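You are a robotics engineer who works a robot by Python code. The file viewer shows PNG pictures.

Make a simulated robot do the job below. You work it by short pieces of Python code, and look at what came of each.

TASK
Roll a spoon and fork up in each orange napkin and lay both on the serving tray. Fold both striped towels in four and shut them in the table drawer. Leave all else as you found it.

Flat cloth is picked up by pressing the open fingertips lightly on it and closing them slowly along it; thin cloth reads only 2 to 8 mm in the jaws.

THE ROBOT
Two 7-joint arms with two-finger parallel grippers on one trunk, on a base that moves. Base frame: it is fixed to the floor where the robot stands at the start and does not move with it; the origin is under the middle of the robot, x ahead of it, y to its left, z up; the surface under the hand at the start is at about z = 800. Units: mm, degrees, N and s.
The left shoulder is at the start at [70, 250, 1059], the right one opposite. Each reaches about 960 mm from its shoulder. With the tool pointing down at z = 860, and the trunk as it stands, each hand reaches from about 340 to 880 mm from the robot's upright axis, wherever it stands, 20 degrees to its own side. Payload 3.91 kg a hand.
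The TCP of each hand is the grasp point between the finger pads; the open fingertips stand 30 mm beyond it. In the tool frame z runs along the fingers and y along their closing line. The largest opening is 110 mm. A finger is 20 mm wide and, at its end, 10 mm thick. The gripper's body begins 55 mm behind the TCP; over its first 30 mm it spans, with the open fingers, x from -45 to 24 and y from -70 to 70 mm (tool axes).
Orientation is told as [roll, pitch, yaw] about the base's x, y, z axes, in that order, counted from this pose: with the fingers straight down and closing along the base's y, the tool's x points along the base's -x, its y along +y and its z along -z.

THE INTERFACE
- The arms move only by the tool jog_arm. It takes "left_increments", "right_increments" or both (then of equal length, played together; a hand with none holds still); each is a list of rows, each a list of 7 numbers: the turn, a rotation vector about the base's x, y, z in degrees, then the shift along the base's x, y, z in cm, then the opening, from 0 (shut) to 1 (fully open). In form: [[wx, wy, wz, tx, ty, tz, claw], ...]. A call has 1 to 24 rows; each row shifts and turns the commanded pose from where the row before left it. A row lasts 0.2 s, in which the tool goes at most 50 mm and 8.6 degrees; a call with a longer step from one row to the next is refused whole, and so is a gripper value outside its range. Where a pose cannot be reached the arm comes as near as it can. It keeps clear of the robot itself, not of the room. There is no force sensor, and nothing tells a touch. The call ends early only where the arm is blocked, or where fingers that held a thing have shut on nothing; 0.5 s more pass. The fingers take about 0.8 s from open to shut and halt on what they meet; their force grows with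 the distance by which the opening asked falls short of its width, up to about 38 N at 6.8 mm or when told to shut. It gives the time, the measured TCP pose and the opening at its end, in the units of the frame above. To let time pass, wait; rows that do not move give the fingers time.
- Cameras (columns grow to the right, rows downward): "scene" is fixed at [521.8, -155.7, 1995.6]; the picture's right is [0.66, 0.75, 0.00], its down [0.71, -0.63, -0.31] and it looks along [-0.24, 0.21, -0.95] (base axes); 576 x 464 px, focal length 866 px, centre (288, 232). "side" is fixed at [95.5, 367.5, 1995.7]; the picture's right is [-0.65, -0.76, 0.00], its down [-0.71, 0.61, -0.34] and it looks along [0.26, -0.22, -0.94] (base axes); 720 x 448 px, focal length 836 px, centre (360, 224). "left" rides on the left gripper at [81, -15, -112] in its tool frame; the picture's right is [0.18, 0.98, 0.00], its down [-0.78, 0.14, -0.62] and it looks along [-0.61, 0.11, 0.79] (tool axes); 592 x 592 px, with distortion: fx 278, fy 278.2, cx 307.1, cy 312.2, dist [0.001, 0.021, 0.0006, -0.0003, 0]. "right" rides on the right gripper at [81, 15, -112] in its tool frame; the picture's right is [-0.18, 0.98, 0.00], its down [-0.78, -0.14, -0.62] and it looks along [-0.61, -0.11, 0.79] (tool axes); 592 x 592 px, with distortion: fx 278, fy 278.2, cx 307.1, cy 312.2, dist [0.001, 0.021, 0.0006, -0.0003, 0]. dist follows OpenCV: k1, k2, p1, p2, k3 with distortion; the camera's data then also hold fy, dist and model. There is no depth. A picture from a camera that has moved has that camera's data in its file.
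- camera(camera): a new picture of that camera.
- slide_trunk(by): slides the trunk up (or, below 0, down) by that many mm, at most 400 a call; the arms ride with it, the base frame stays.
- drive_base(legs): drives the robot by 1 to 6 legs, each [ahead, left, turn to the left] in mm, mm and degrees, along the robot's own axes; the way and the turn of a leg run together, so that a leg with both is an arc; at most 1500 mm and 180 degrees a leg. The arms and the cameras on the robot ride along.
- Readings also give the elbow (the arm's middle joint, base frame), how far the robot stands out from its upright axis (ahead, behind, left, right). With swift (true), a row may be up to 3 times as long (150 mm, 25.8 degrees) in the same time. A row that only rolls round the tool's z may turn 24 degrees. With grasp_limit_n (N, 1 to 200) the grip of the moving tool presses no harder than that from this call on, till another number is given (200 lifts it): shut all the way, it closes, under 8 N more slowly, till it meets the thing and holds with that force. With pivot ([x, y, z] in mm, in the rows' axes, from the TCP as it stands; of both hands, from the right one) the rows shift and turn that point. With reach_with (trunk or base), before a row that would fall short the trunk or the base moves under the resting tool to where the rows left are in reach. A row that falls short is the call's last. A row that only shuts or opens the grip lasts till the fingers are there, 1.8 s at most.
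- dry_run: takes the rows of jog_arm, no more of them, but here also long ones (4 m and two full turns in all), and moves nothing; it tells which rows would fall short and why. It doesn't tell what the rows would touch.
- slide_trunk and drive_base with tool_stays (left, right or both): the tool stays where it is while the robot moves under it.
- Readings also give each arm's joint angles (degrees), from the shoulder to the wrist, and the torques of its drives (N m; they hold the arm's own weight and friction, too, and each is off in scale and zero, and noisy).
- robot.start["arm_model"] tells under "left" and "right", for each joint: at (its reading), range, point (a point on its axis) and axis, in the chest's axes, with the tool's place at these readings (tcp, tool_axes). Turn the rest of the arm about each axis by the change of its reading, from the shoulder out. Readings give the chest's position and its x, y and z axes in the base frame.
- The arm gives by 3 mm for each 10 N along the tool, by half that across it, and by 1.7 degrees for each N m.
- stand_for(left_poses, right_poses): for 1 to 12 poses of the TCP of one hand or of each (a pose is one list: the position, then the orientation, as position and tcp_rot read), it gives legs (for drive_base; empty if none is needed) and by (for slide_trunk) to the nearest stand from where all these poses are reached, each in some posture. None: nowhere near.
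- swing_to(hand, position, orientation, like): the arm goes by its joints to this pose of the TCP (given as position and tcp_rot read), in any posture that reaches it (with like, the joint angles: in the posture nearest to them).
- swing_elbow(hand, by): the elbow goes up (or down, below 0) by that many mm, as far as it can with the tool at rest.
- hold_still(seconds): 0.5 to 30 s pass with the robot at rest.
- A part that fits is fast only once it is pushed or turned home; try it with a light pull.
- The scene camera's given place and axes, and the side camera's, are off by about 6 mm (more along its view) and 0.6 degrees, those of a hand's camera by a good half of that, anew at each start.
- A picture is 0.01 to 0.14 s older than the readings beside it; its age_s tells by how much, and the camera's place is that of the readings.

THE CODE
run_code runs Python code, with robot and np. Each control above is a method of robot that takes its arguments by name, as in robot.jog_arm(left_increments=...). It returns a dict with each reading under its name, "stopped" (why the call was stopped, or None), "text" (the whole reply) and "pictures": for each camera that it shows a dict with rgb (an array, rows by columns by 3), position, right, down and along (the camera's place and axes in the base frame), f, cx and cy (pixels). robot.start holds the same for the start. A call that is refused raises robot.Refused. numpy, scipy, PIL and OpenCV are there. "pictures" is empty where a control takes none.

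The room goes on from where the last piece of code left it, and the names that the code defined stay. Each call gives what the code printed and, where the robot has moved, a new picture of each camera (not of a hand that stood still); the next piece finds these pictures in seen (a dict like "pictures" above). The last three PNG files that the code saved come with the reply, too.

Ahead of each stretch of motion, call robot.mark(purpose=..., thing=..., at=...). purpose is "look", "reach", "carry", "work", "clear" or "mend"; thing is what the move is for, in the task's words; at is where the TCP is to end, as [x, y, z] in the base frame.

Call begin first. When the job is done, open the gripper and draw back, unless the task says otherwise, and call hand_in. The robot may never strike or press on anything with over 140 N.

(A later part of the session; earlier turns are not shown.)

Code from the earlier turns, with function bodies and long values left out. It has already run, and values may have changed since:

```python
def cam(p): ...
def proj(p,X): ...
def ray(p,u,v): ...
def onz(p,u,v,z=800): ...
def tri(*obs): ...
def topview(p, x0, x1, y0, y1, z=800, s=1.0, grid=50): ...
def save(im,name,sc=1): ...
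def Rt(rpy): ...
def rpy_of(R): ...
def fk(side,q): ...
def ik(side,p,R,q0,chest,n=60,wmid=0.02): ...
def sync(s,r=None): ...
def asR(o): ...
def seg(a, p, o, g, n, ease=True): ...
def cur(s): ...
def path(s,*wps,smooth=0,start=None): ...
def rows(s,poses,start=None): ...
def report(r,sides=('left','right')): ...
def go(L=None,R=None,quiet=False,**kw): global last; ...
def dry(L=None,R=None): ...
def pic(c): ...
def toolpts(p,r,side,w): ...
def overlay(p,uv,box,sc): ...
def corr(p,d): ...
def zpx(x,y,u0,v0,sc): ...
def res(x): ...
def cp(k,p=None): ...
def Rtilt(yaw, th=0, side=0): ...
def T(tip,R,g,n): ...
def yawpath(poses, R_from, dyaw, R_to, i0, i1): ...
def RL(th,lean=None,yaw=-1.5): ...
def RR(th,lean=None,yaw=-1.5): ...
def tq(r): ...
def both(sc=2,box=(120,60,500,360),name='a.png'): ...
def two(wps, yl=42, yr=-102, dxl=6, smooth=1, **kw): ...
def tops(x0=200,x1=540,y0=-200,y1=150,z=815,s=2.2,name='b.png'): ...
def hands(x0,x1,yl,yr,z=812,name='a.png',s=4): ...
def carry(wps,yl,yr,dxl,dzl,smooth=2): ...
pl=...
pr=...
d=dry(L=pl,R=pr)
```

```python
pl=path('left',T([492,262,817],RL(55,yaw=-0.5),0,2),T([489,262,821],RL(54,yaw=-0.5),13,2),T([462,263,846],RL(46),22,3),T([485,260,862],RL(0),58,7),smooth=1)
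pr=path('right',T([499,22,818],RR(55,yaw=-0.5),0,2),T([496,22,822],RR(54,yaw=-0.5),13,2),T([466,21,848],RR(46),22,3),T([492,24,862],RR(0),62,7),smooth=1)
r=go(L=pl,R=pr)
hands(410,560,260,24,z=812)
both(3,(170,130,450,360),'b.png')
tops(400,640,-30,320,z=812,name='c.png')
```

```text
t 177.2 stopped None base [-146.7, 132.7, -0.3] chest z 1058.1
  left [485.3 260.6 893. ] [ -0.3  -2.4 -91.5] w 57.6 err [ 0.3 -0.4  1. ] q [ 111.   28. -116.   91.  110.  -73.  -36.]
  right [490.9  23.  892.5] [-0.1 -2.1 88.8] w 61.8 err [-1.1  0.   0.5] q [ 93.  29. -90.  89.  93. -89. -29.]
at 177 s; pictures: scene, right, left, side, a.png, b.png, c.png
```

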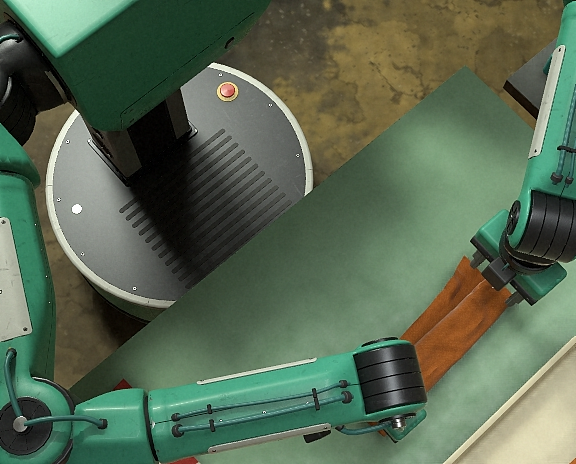

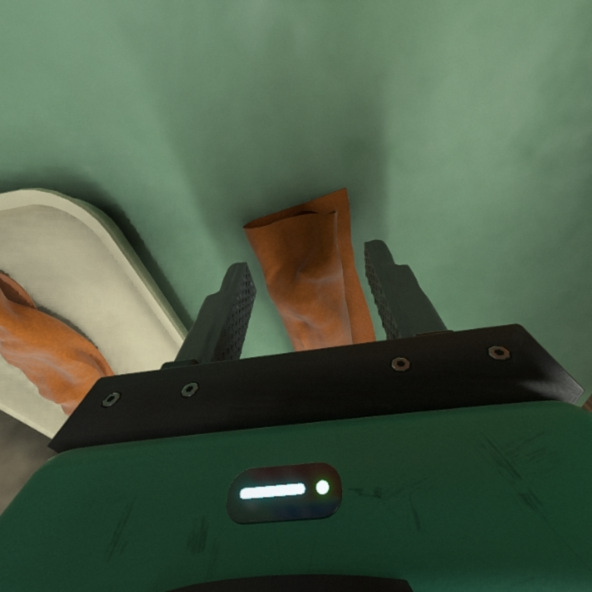

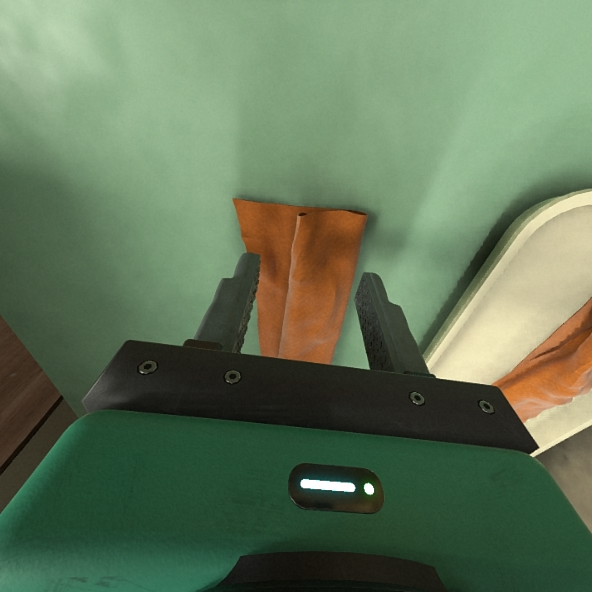

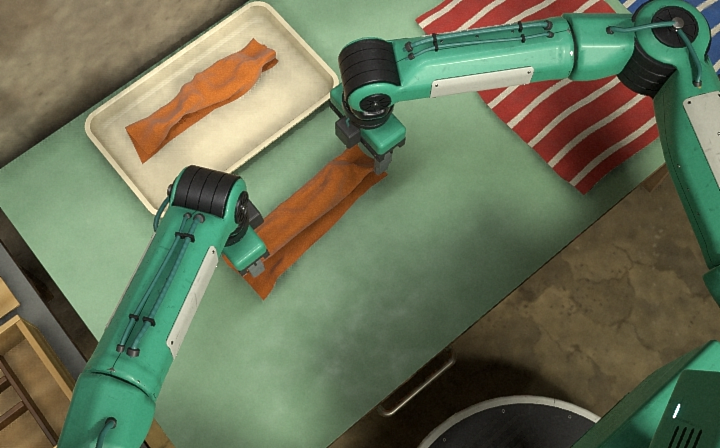

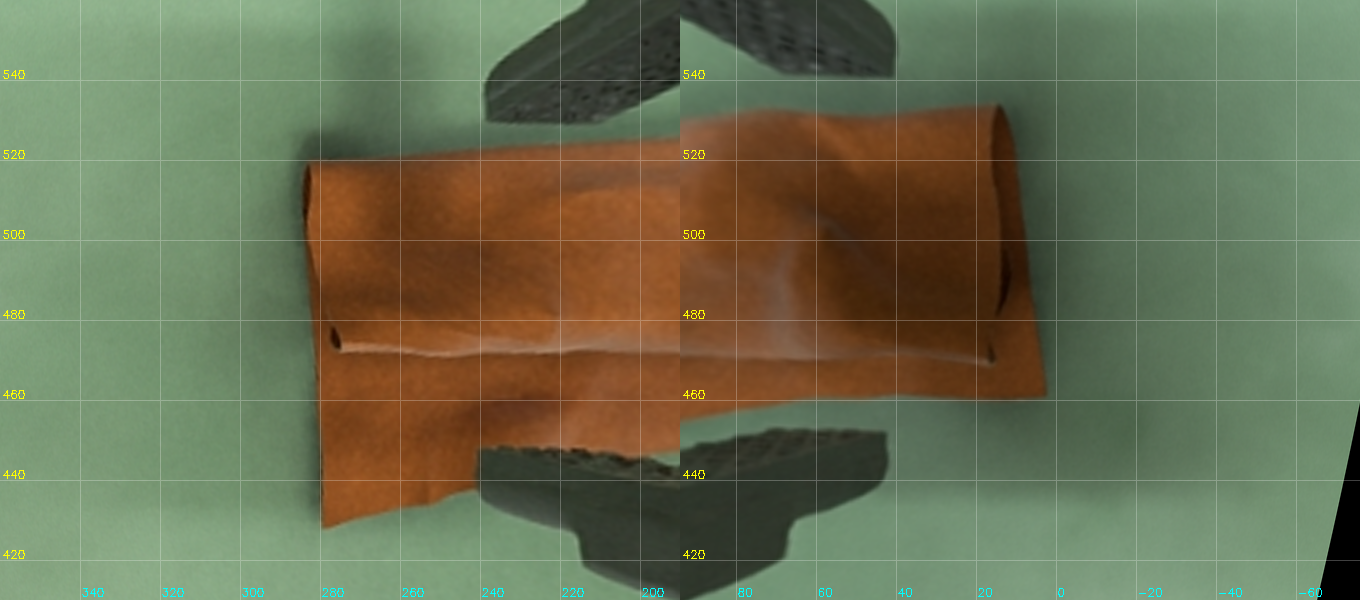

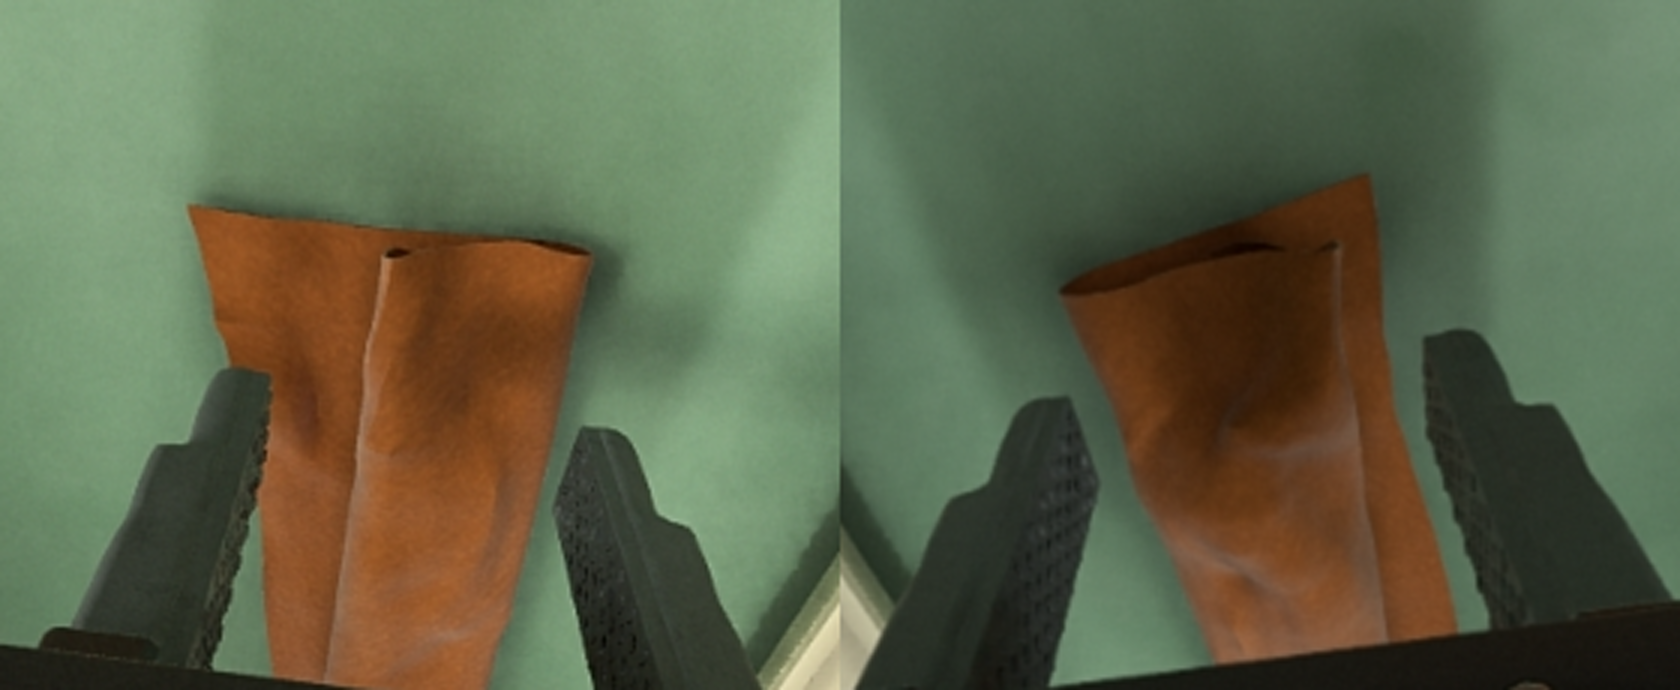

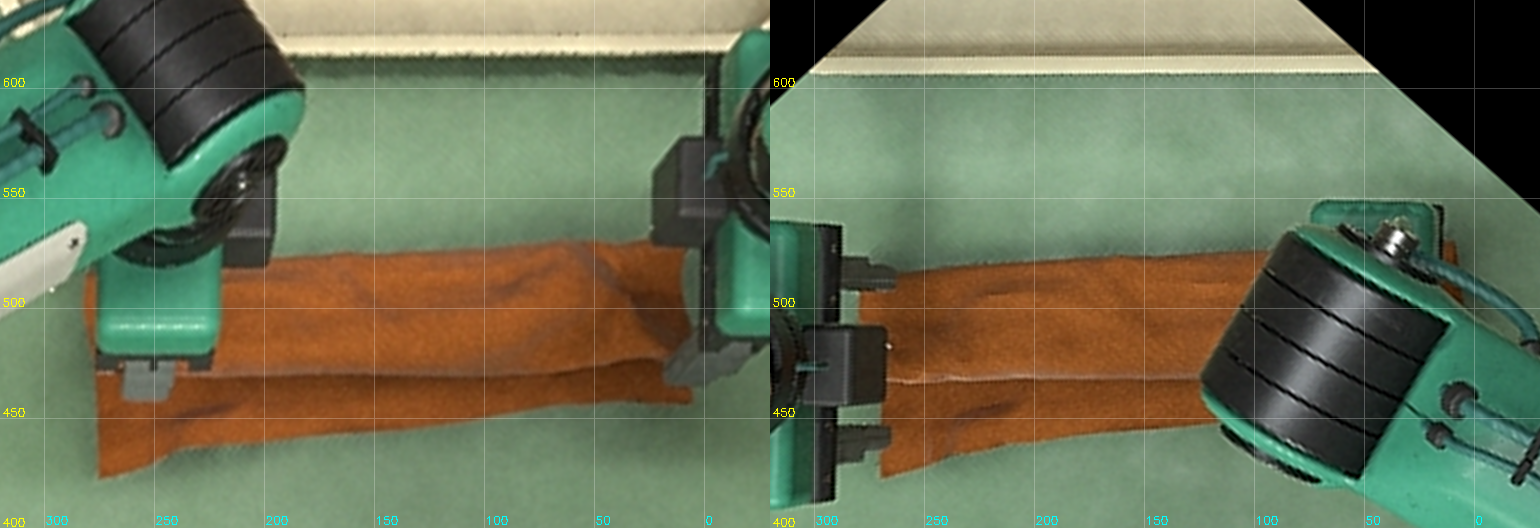

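```python
robot.mark(purpose='reach',thing='left napkin roll',at=[502,26,832])
r=go(L=path('left',T([496.5,263,801.5],RL(0,yaw=-0.5),56,4)),R=path('right',T([503,26,801.8],RR(0,yaw=-0.5),70,4)));tq(r)
r=go(L=path('left',T([486,263,801.5],RL(0,yaw=-0.5),0,9)),R=path('right',T([490,26,801.8],RR(0,yaw=-0.5),0,9)),grasp_limit_n=30);tq(r)
both(3,(170,150,450,360))
tops(400,640,-30,320,z=812,name='c.png')
```

```text
t 178.9 stopped None base [-146.6, 132.7, -0.3] chest z 1058.5
  left [497.  263.8 832.8] [  0.   -2.3 -90.8] w 56.7 err [ 0.5 -0.2  1.3] q [ 106.   27. -118.   88.  107.  -68.  -36.]
  right [502.5  25.1 833.9] [ 0.1 -1.8 89.7] w 69.9 err [-0.5  0.1  2.1] q [ 88.  27. -92.  85.  89. -86. -32.]
   tq [22.89, -1.57, 8.12, -2.1, -0.08, -0.11, -0.1] [18.76, 1.96, 11.48, -0.45, -0.46, -0.42, 0.09]
t 181.5 stopped None base [-146.6, 132.7, -0.3] chest z 1056.3
  left [486.5 263.5 833.1] [  0.   -2.3 -90.6] w 4.5 err [ 0.5 -0.5  1.6] q [ 106.   28. -118.   91.  106.  -68.  -34.]
  right [490.3  25.4 834. ] [-0.1 -1.9 89.6] w 3.6 err [0.3 0.4 2.2] q [ 89.  28. -93.  88.  90. -85. -30.]
   tq [22.77, -2.01, 8.2, -2.31, 0.02, -0.2, -0.07] [18.78, 2.3, 11.14, 0.32, 0.08, -0.52, 0.17]
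at 182 s; pictures: scene, right, left, side, a.png, c.png
```

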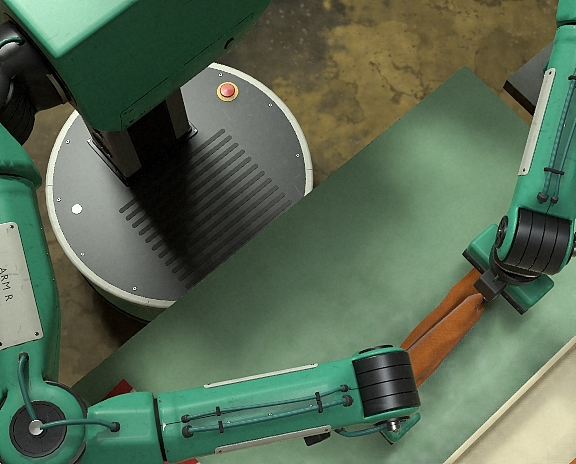

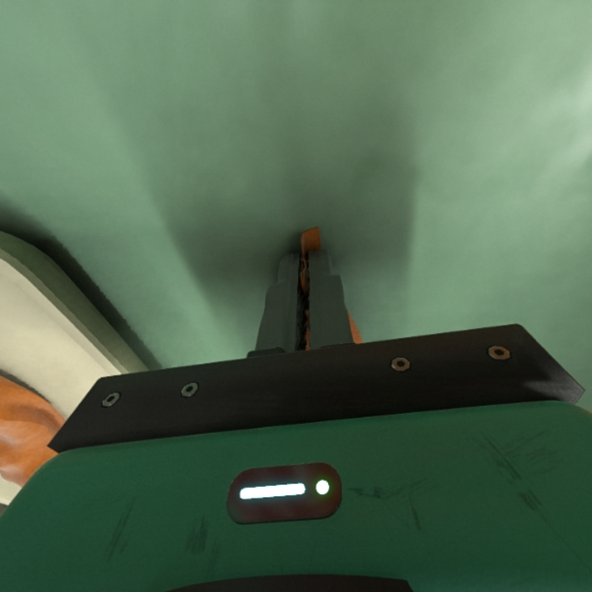

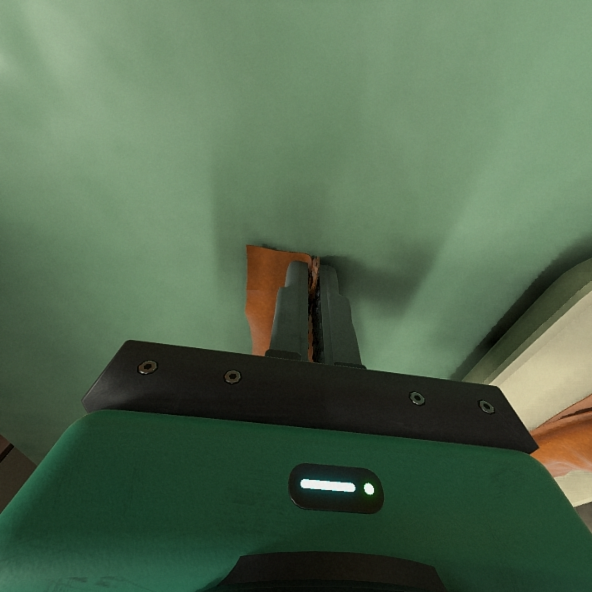

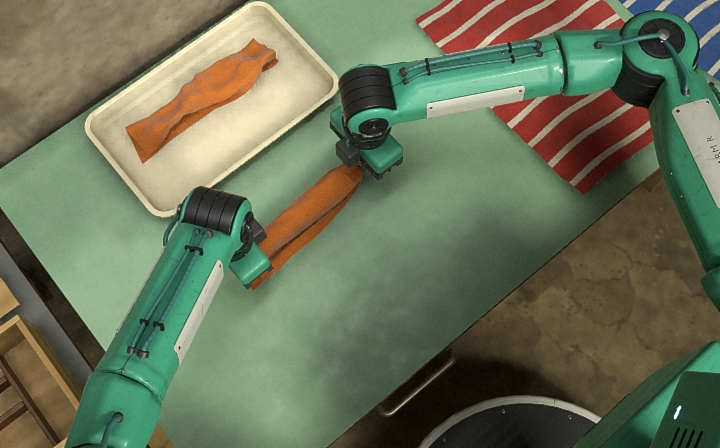

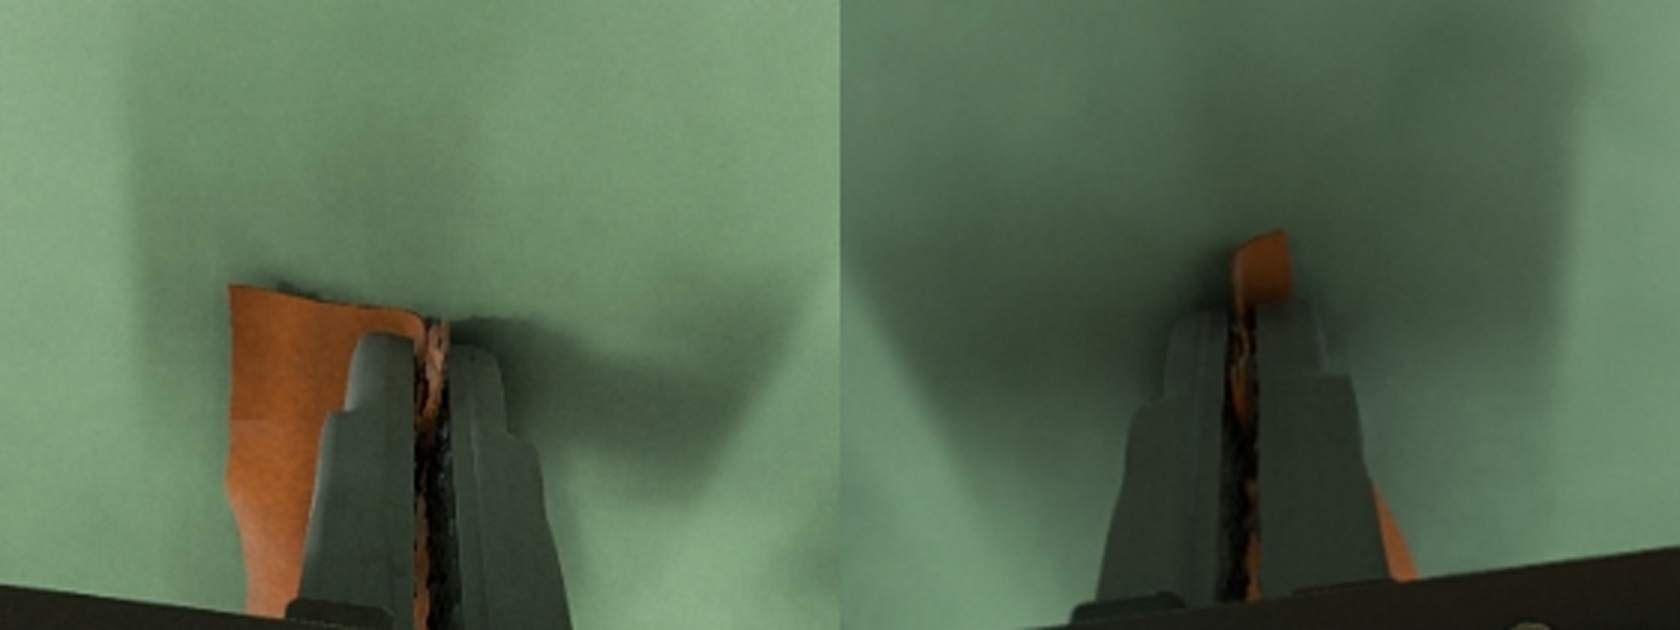

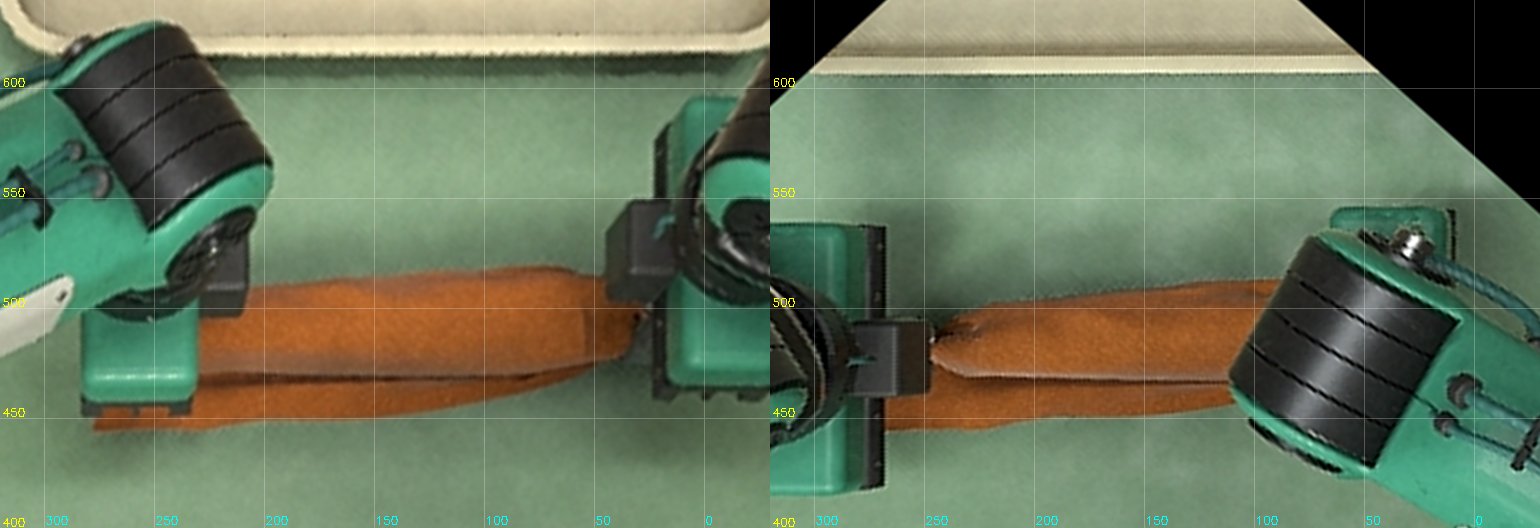

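```python
pl,pr=carry([(497,0,862,4,4),(600,-2,868,14,4),(655,-2,848,20,3),(690,-2,821,24,3)],263,26,0,0,smooth=2)
pl2=path('left',T([679,261,822],RL(38,yaw=-0.5),0,2),T([664,261,819],RL(47,yaw=-0.5),0,3),start=pl[-1])
pr2=path('right',T([683,24,823],RR(38,yaw=-0.5),0,2),T([674,24,820],RR(47,yaw=-0.5),0,3),start=pr[-1])
d=dry(L=pl+pl2,R=pr+pr2)
if 'every row' in d['text']:
    robot.mark(purpose='carry',thing='left napkin roll',at=list(pr2[-1][0]))
    r=go(L=pl+pl2,R=pr+pr2);tq(r)
    both(3,(170,150,450,360))
    save(topview(cp('side'),580,870,-80,350,z=815,s=3,grid=50),'b.png')
```

```text
every row is in reach
t 185.7 stopped None base [-146.6, 132.7, -0.3] chest z 1057.7
  left [642.  261.3 840.1] [ 46.8  -1.5 -92.2] w 4.5 err [-0.1 -0.9  0.7] q [ 103.   24. -124.   86.   51.  -44.   -3.]
  right [652.3  22.9 840.3] [-46.9  -1.4  90.7] w 3.3 err [ 0.2 -0.2 -0.1] q [ 88.  26. -99.  82.  44. -57. -16.]
   tq [26.3, -0.47, 8.85, -3.11, -0.67, -0.01, -0.08] [22.66, 1.72, 14.84, -0.61, -1.07, 0.07, 0.12]
at 186 s; pictures: scene, right, left, side, a.png, b.png
```

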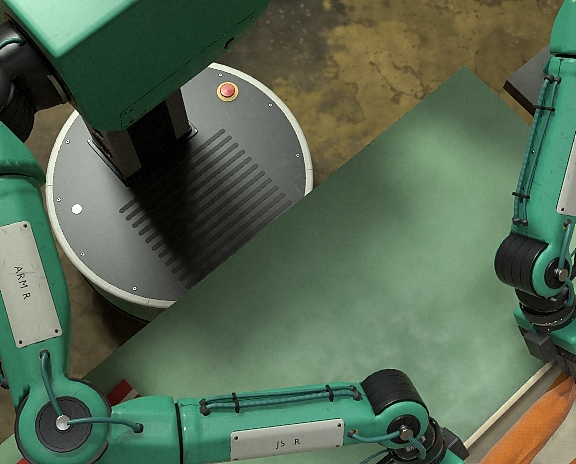

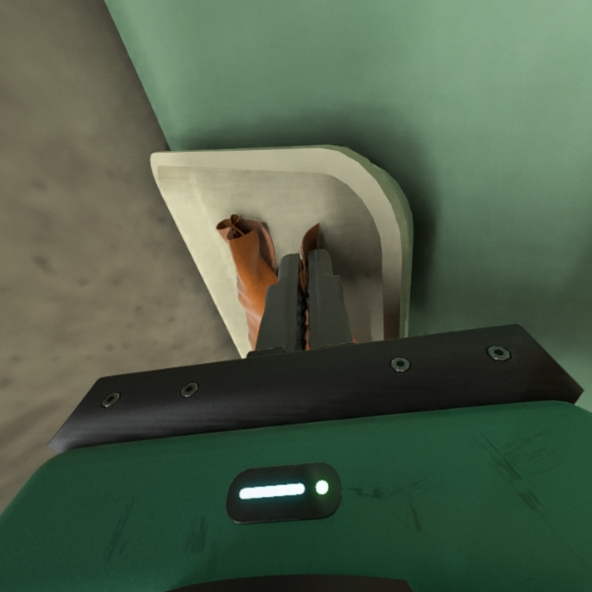

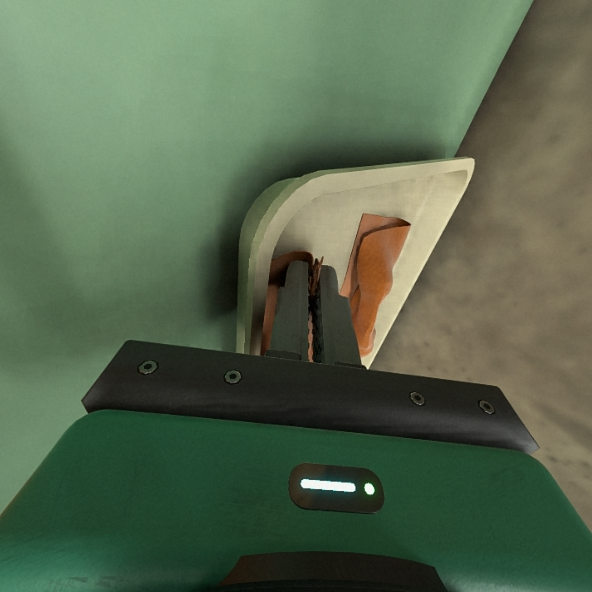

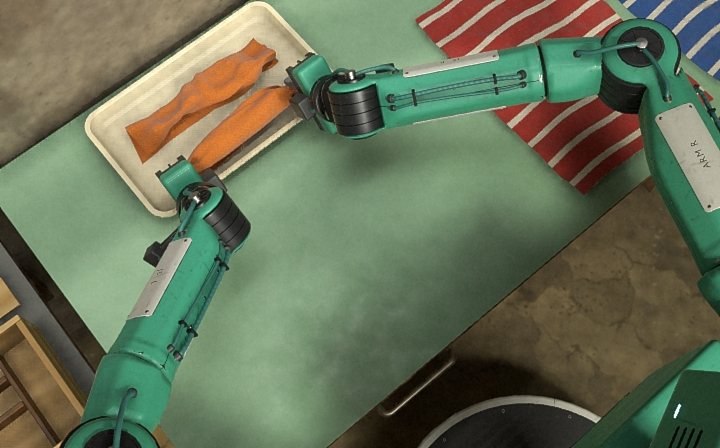

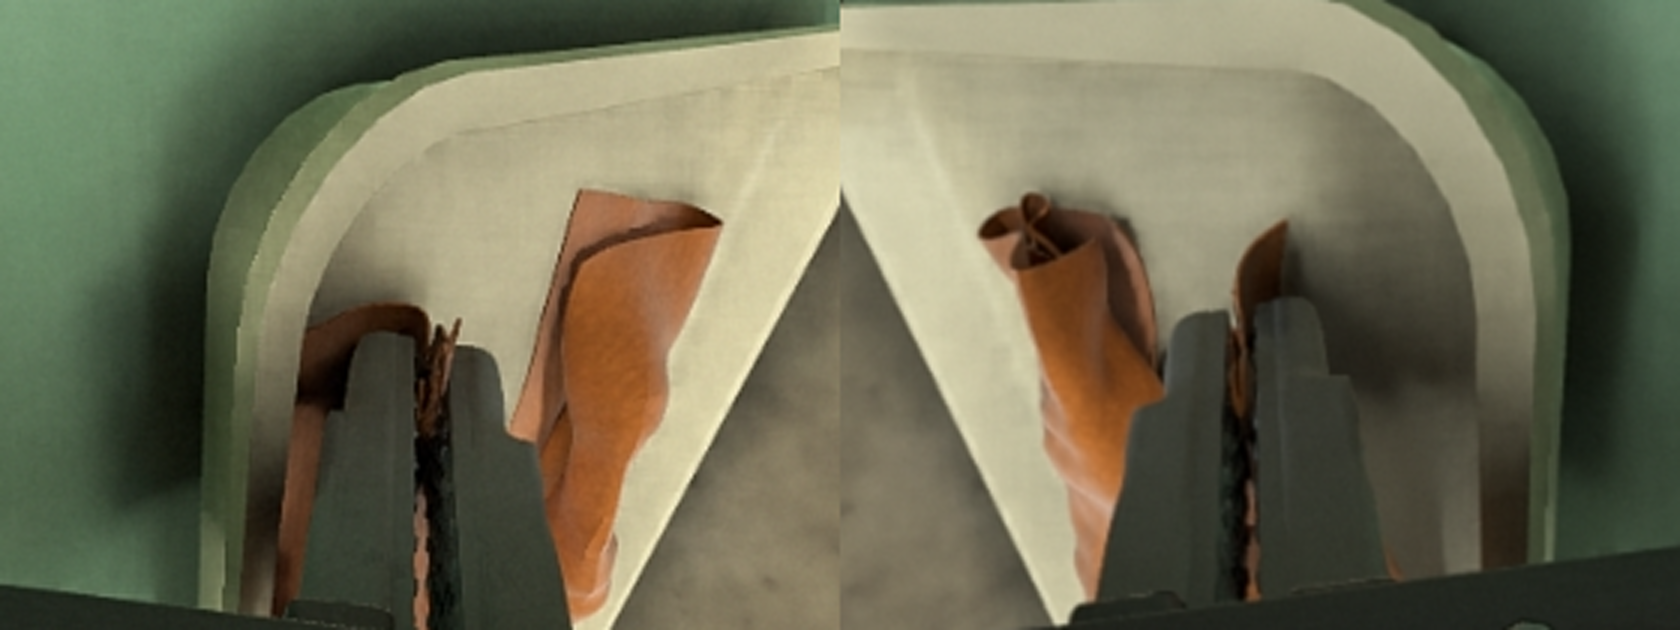

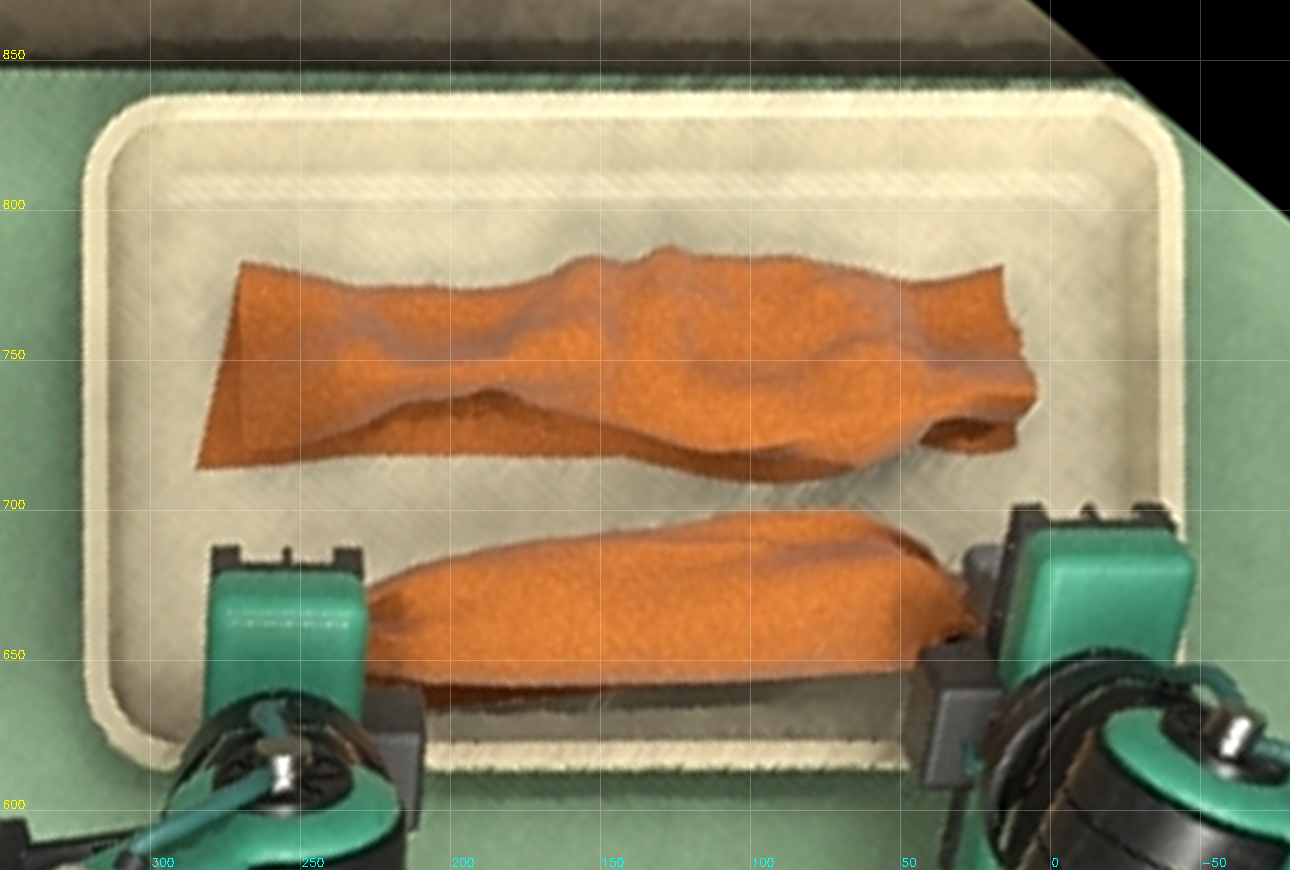

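```python
robot.mark(purpose='clear',thing='left napkin roll',at=[620,22,875])
pl=path('left',T([662,261,823],RL(46,yaw=-0.5),14,2),T([642,260,856],RL(42,yaw=-0.5),22,3),T([680,235,875],RL(32,yaw=-0.5),30,3),T([742,205,862],RL(27,yaw=-0.5),34,4),smooth=1)
pr=path('right',T([672,24,824],RR(46,yaw=-0.5),14,2),T([648,24,858],RR(42,yaw=-0.5),22,3),T([680,24,877],RR(32,yaw=-0.5),30,3),T([738,24,864],RR(27,yaw=-0.5),34,4),smooth=1)
d=dry(L=pl,R=pr)
r=go(L=pl[:5],R=pr[:5],quiet=True)
save(topview(cp('side'),580,870,-80,350,z=815,s=3,grid=50),'b.png')
robot.mark(purpose='mend',thing='right napkin roll',at=list(pr[-1][0]))
r=go(L=pl[5:],R=pr[5:])
hands(620,810,205,24,z=818)
both(3,(170,100,480,360),'c.png')
```

```text
every row is in reach
t 190.4 stopped None base [-146.7, 132.7, -0.3] chest z 1058.3
  left [728.3 205.3 888.8] [ 27.1  -1.7 -91.5] w 33.6 err [-0.1 -0.9  0.1] q [  98.    6. -112.   43.   96.  -59.  -52.]
  right [724.4  22.5 890.5] [-27.1  -1.6  90.4] w 33.6 err [ 0.  -0.6 -0.2] q [ 91.  11. -91.  47.  76. -67. -52.]
at 190 s; pictures: scene, right, left, side, b.png, a.png, c.png
```

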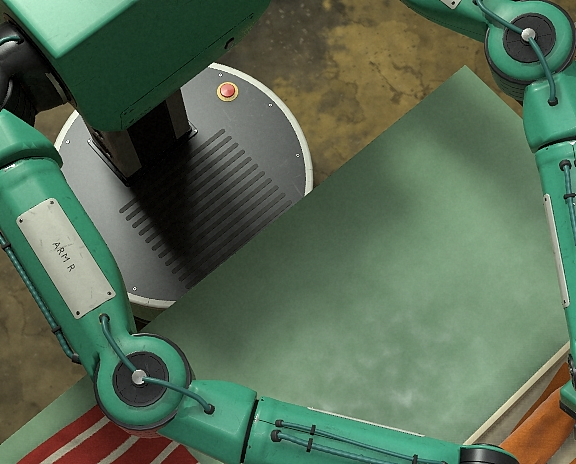

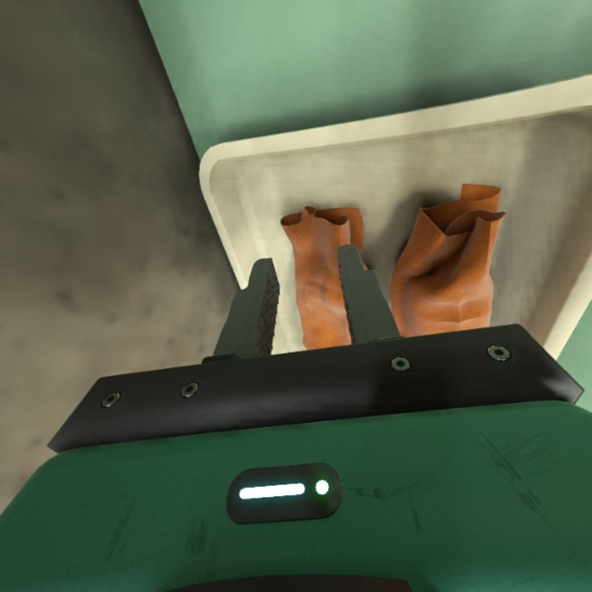

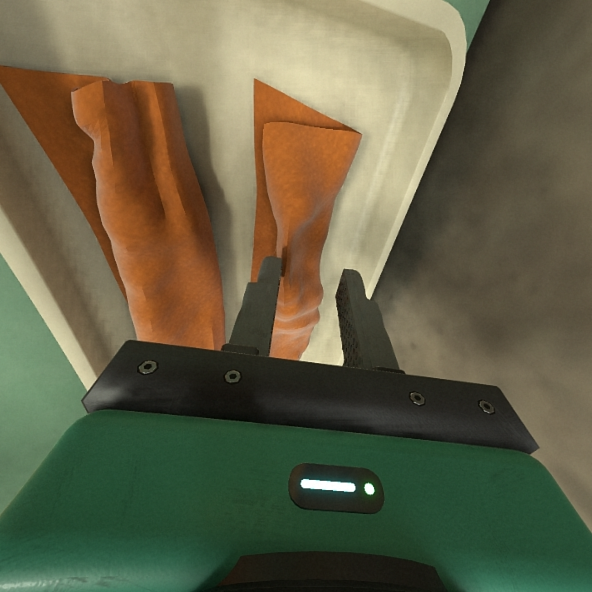

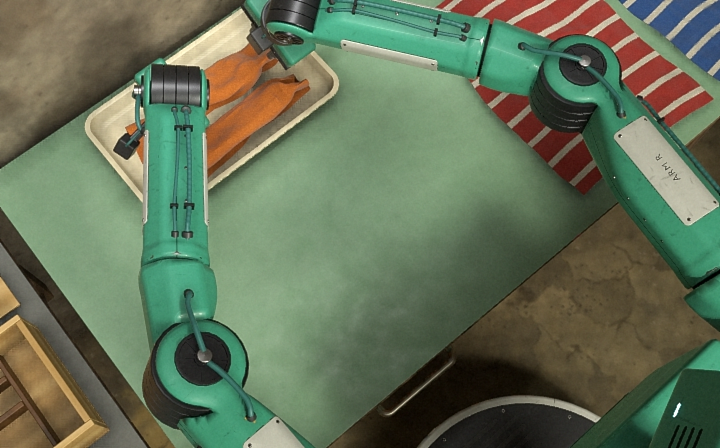

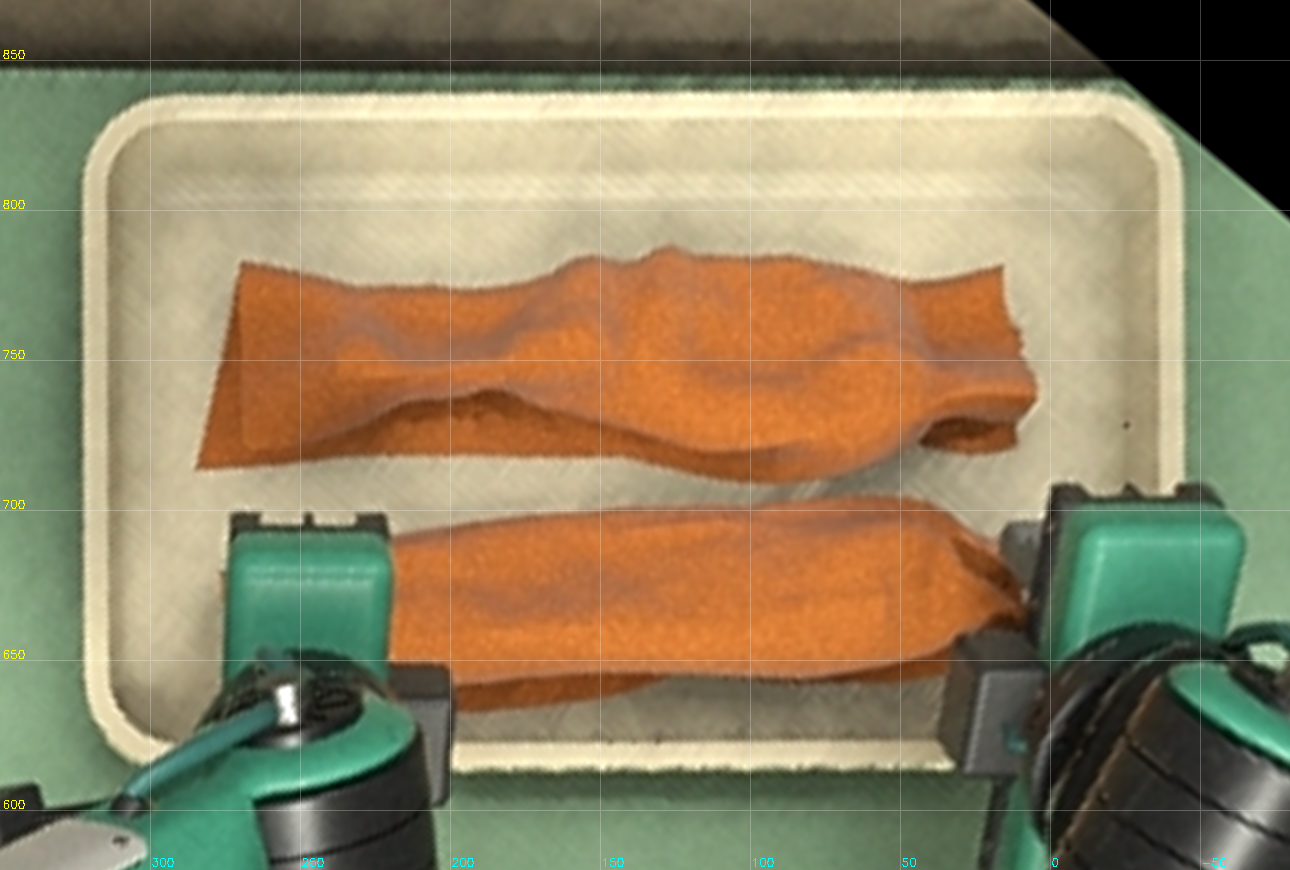

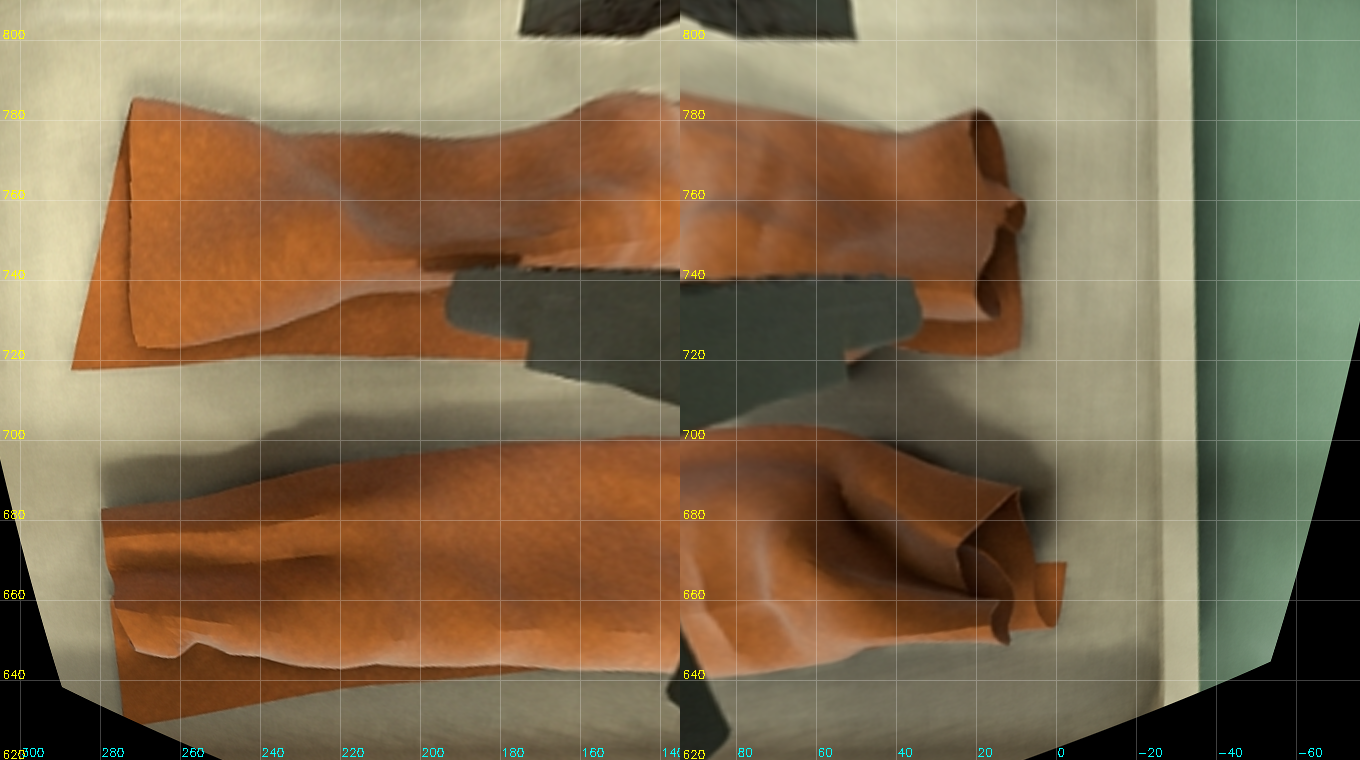

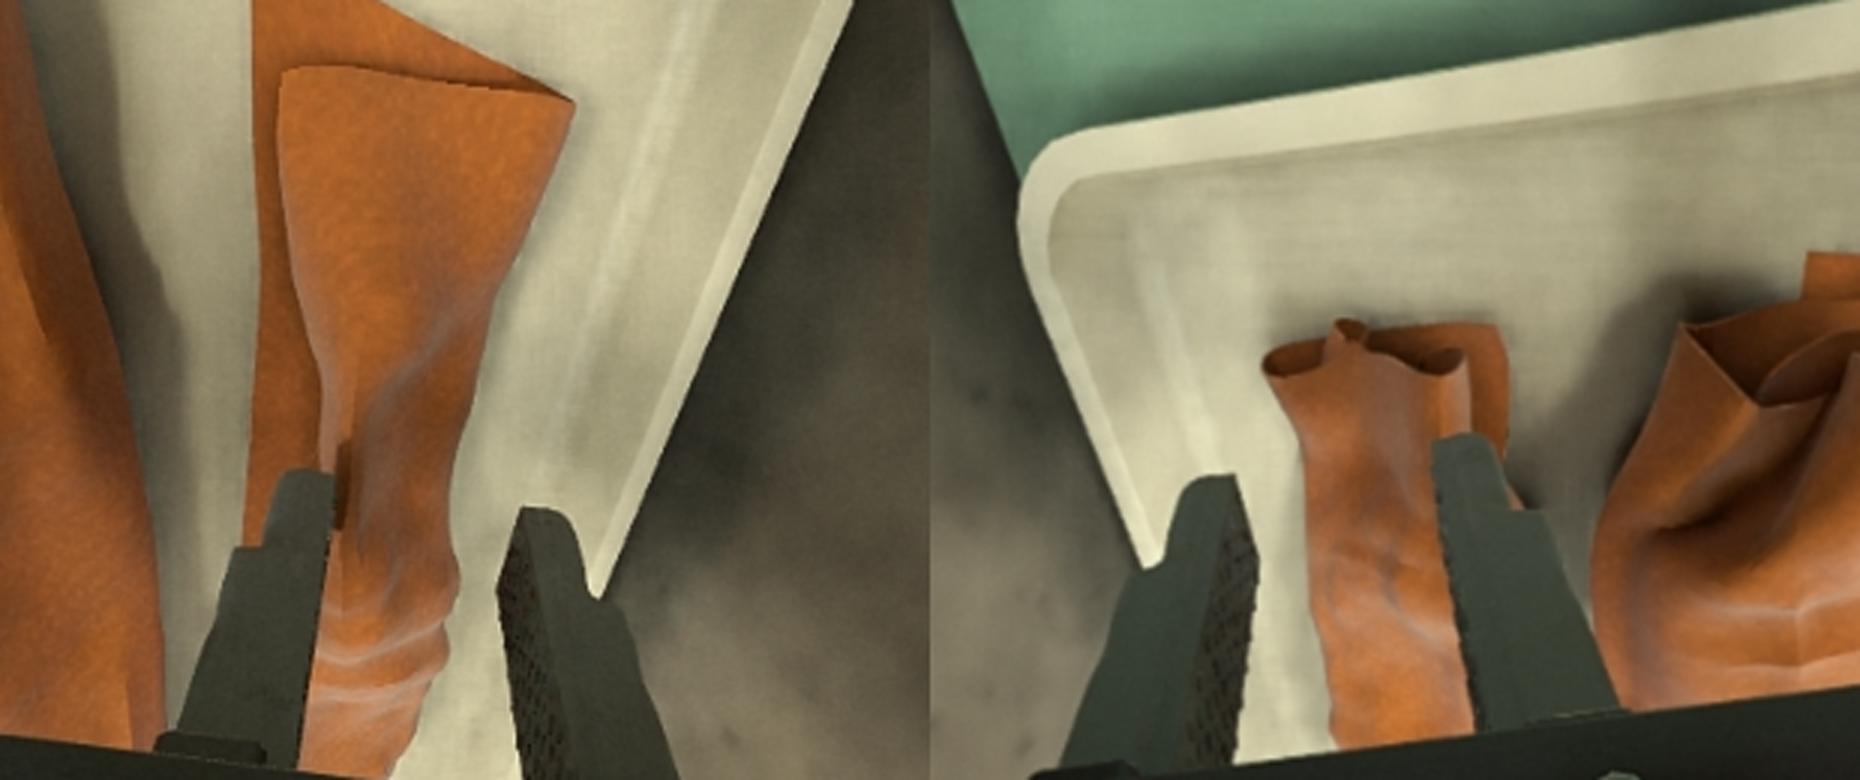

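```python
pl=path('left',T([751,206,820.5],RL(21,yaw=-0.5),44,4))
pr=path('right',T([746,25,820.5],RR(21,yaw=-0.5),44,4))
d=dry(L=pl,R=pr)
if 'every row' in d['text']:
    r=go(L=pl,R=pr);tq(r)
    both(3,(170,150,480,360),'b.png')
    r=go(L=path('left',T([746,206,812],RL(21,yaw=-0.5),0,8)),R=path('right',T([742,25,812],RR(21,yaw=-0.5),0,8)),grasp_limit_n=30);tq(r)
    both(3,(170,150,480,360))
```

```text
every row is in reach
t 192.6 stopped None base [-146.7, 132.7, -0.3] chest z 1058.3
  left [739.3 206.4 849.4] [ 21.1  -2.  -91.4] w 44.7 err [-1.  -0.7  0.9] q [  92.   -1. -108.   25.   99.  -64.  -64.]
  right [735.2  24.3 848.8] [-21.2  -1.8  90.3] w 44.7 err [-0.   0.3  0.3] q [ 88.   4. -89.  31.  79. -68. -61.]
   tq [30.46, -1.23, 4.01, -2.96, -0.12, 0.29, -0.04] [25.94, 1.47, 6.85, 0.35, -0.5, 0.08, 0.15]
t 195.2 stopped None base [-146.6, 132.7, -0.3] chest z 1058.6
  left [733.9 206.7 843.6] [ 21.   -2.1 -91.4] w 2.7 err [-1.4 -0.4  3.6] q [  92.    0. -108.   28.   98.  -63.  -62.]
  right [731.   23.8 843.6] [-21.3  -1.8  90.3] w 3.0 err [-0.2 -0.2  3.6] q [ 87.   5. -89.  34.  79. -68. -60.]
   tq [27.45, -0.59, 3.12, -2.53, -0.21, -0.09, -0.04] [22.17, 1.51, 4.61, -0.09, -0.01, -0.22, 0.24]
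at 195 s; pictures: scene, right, left, side, b.png, a.png
```

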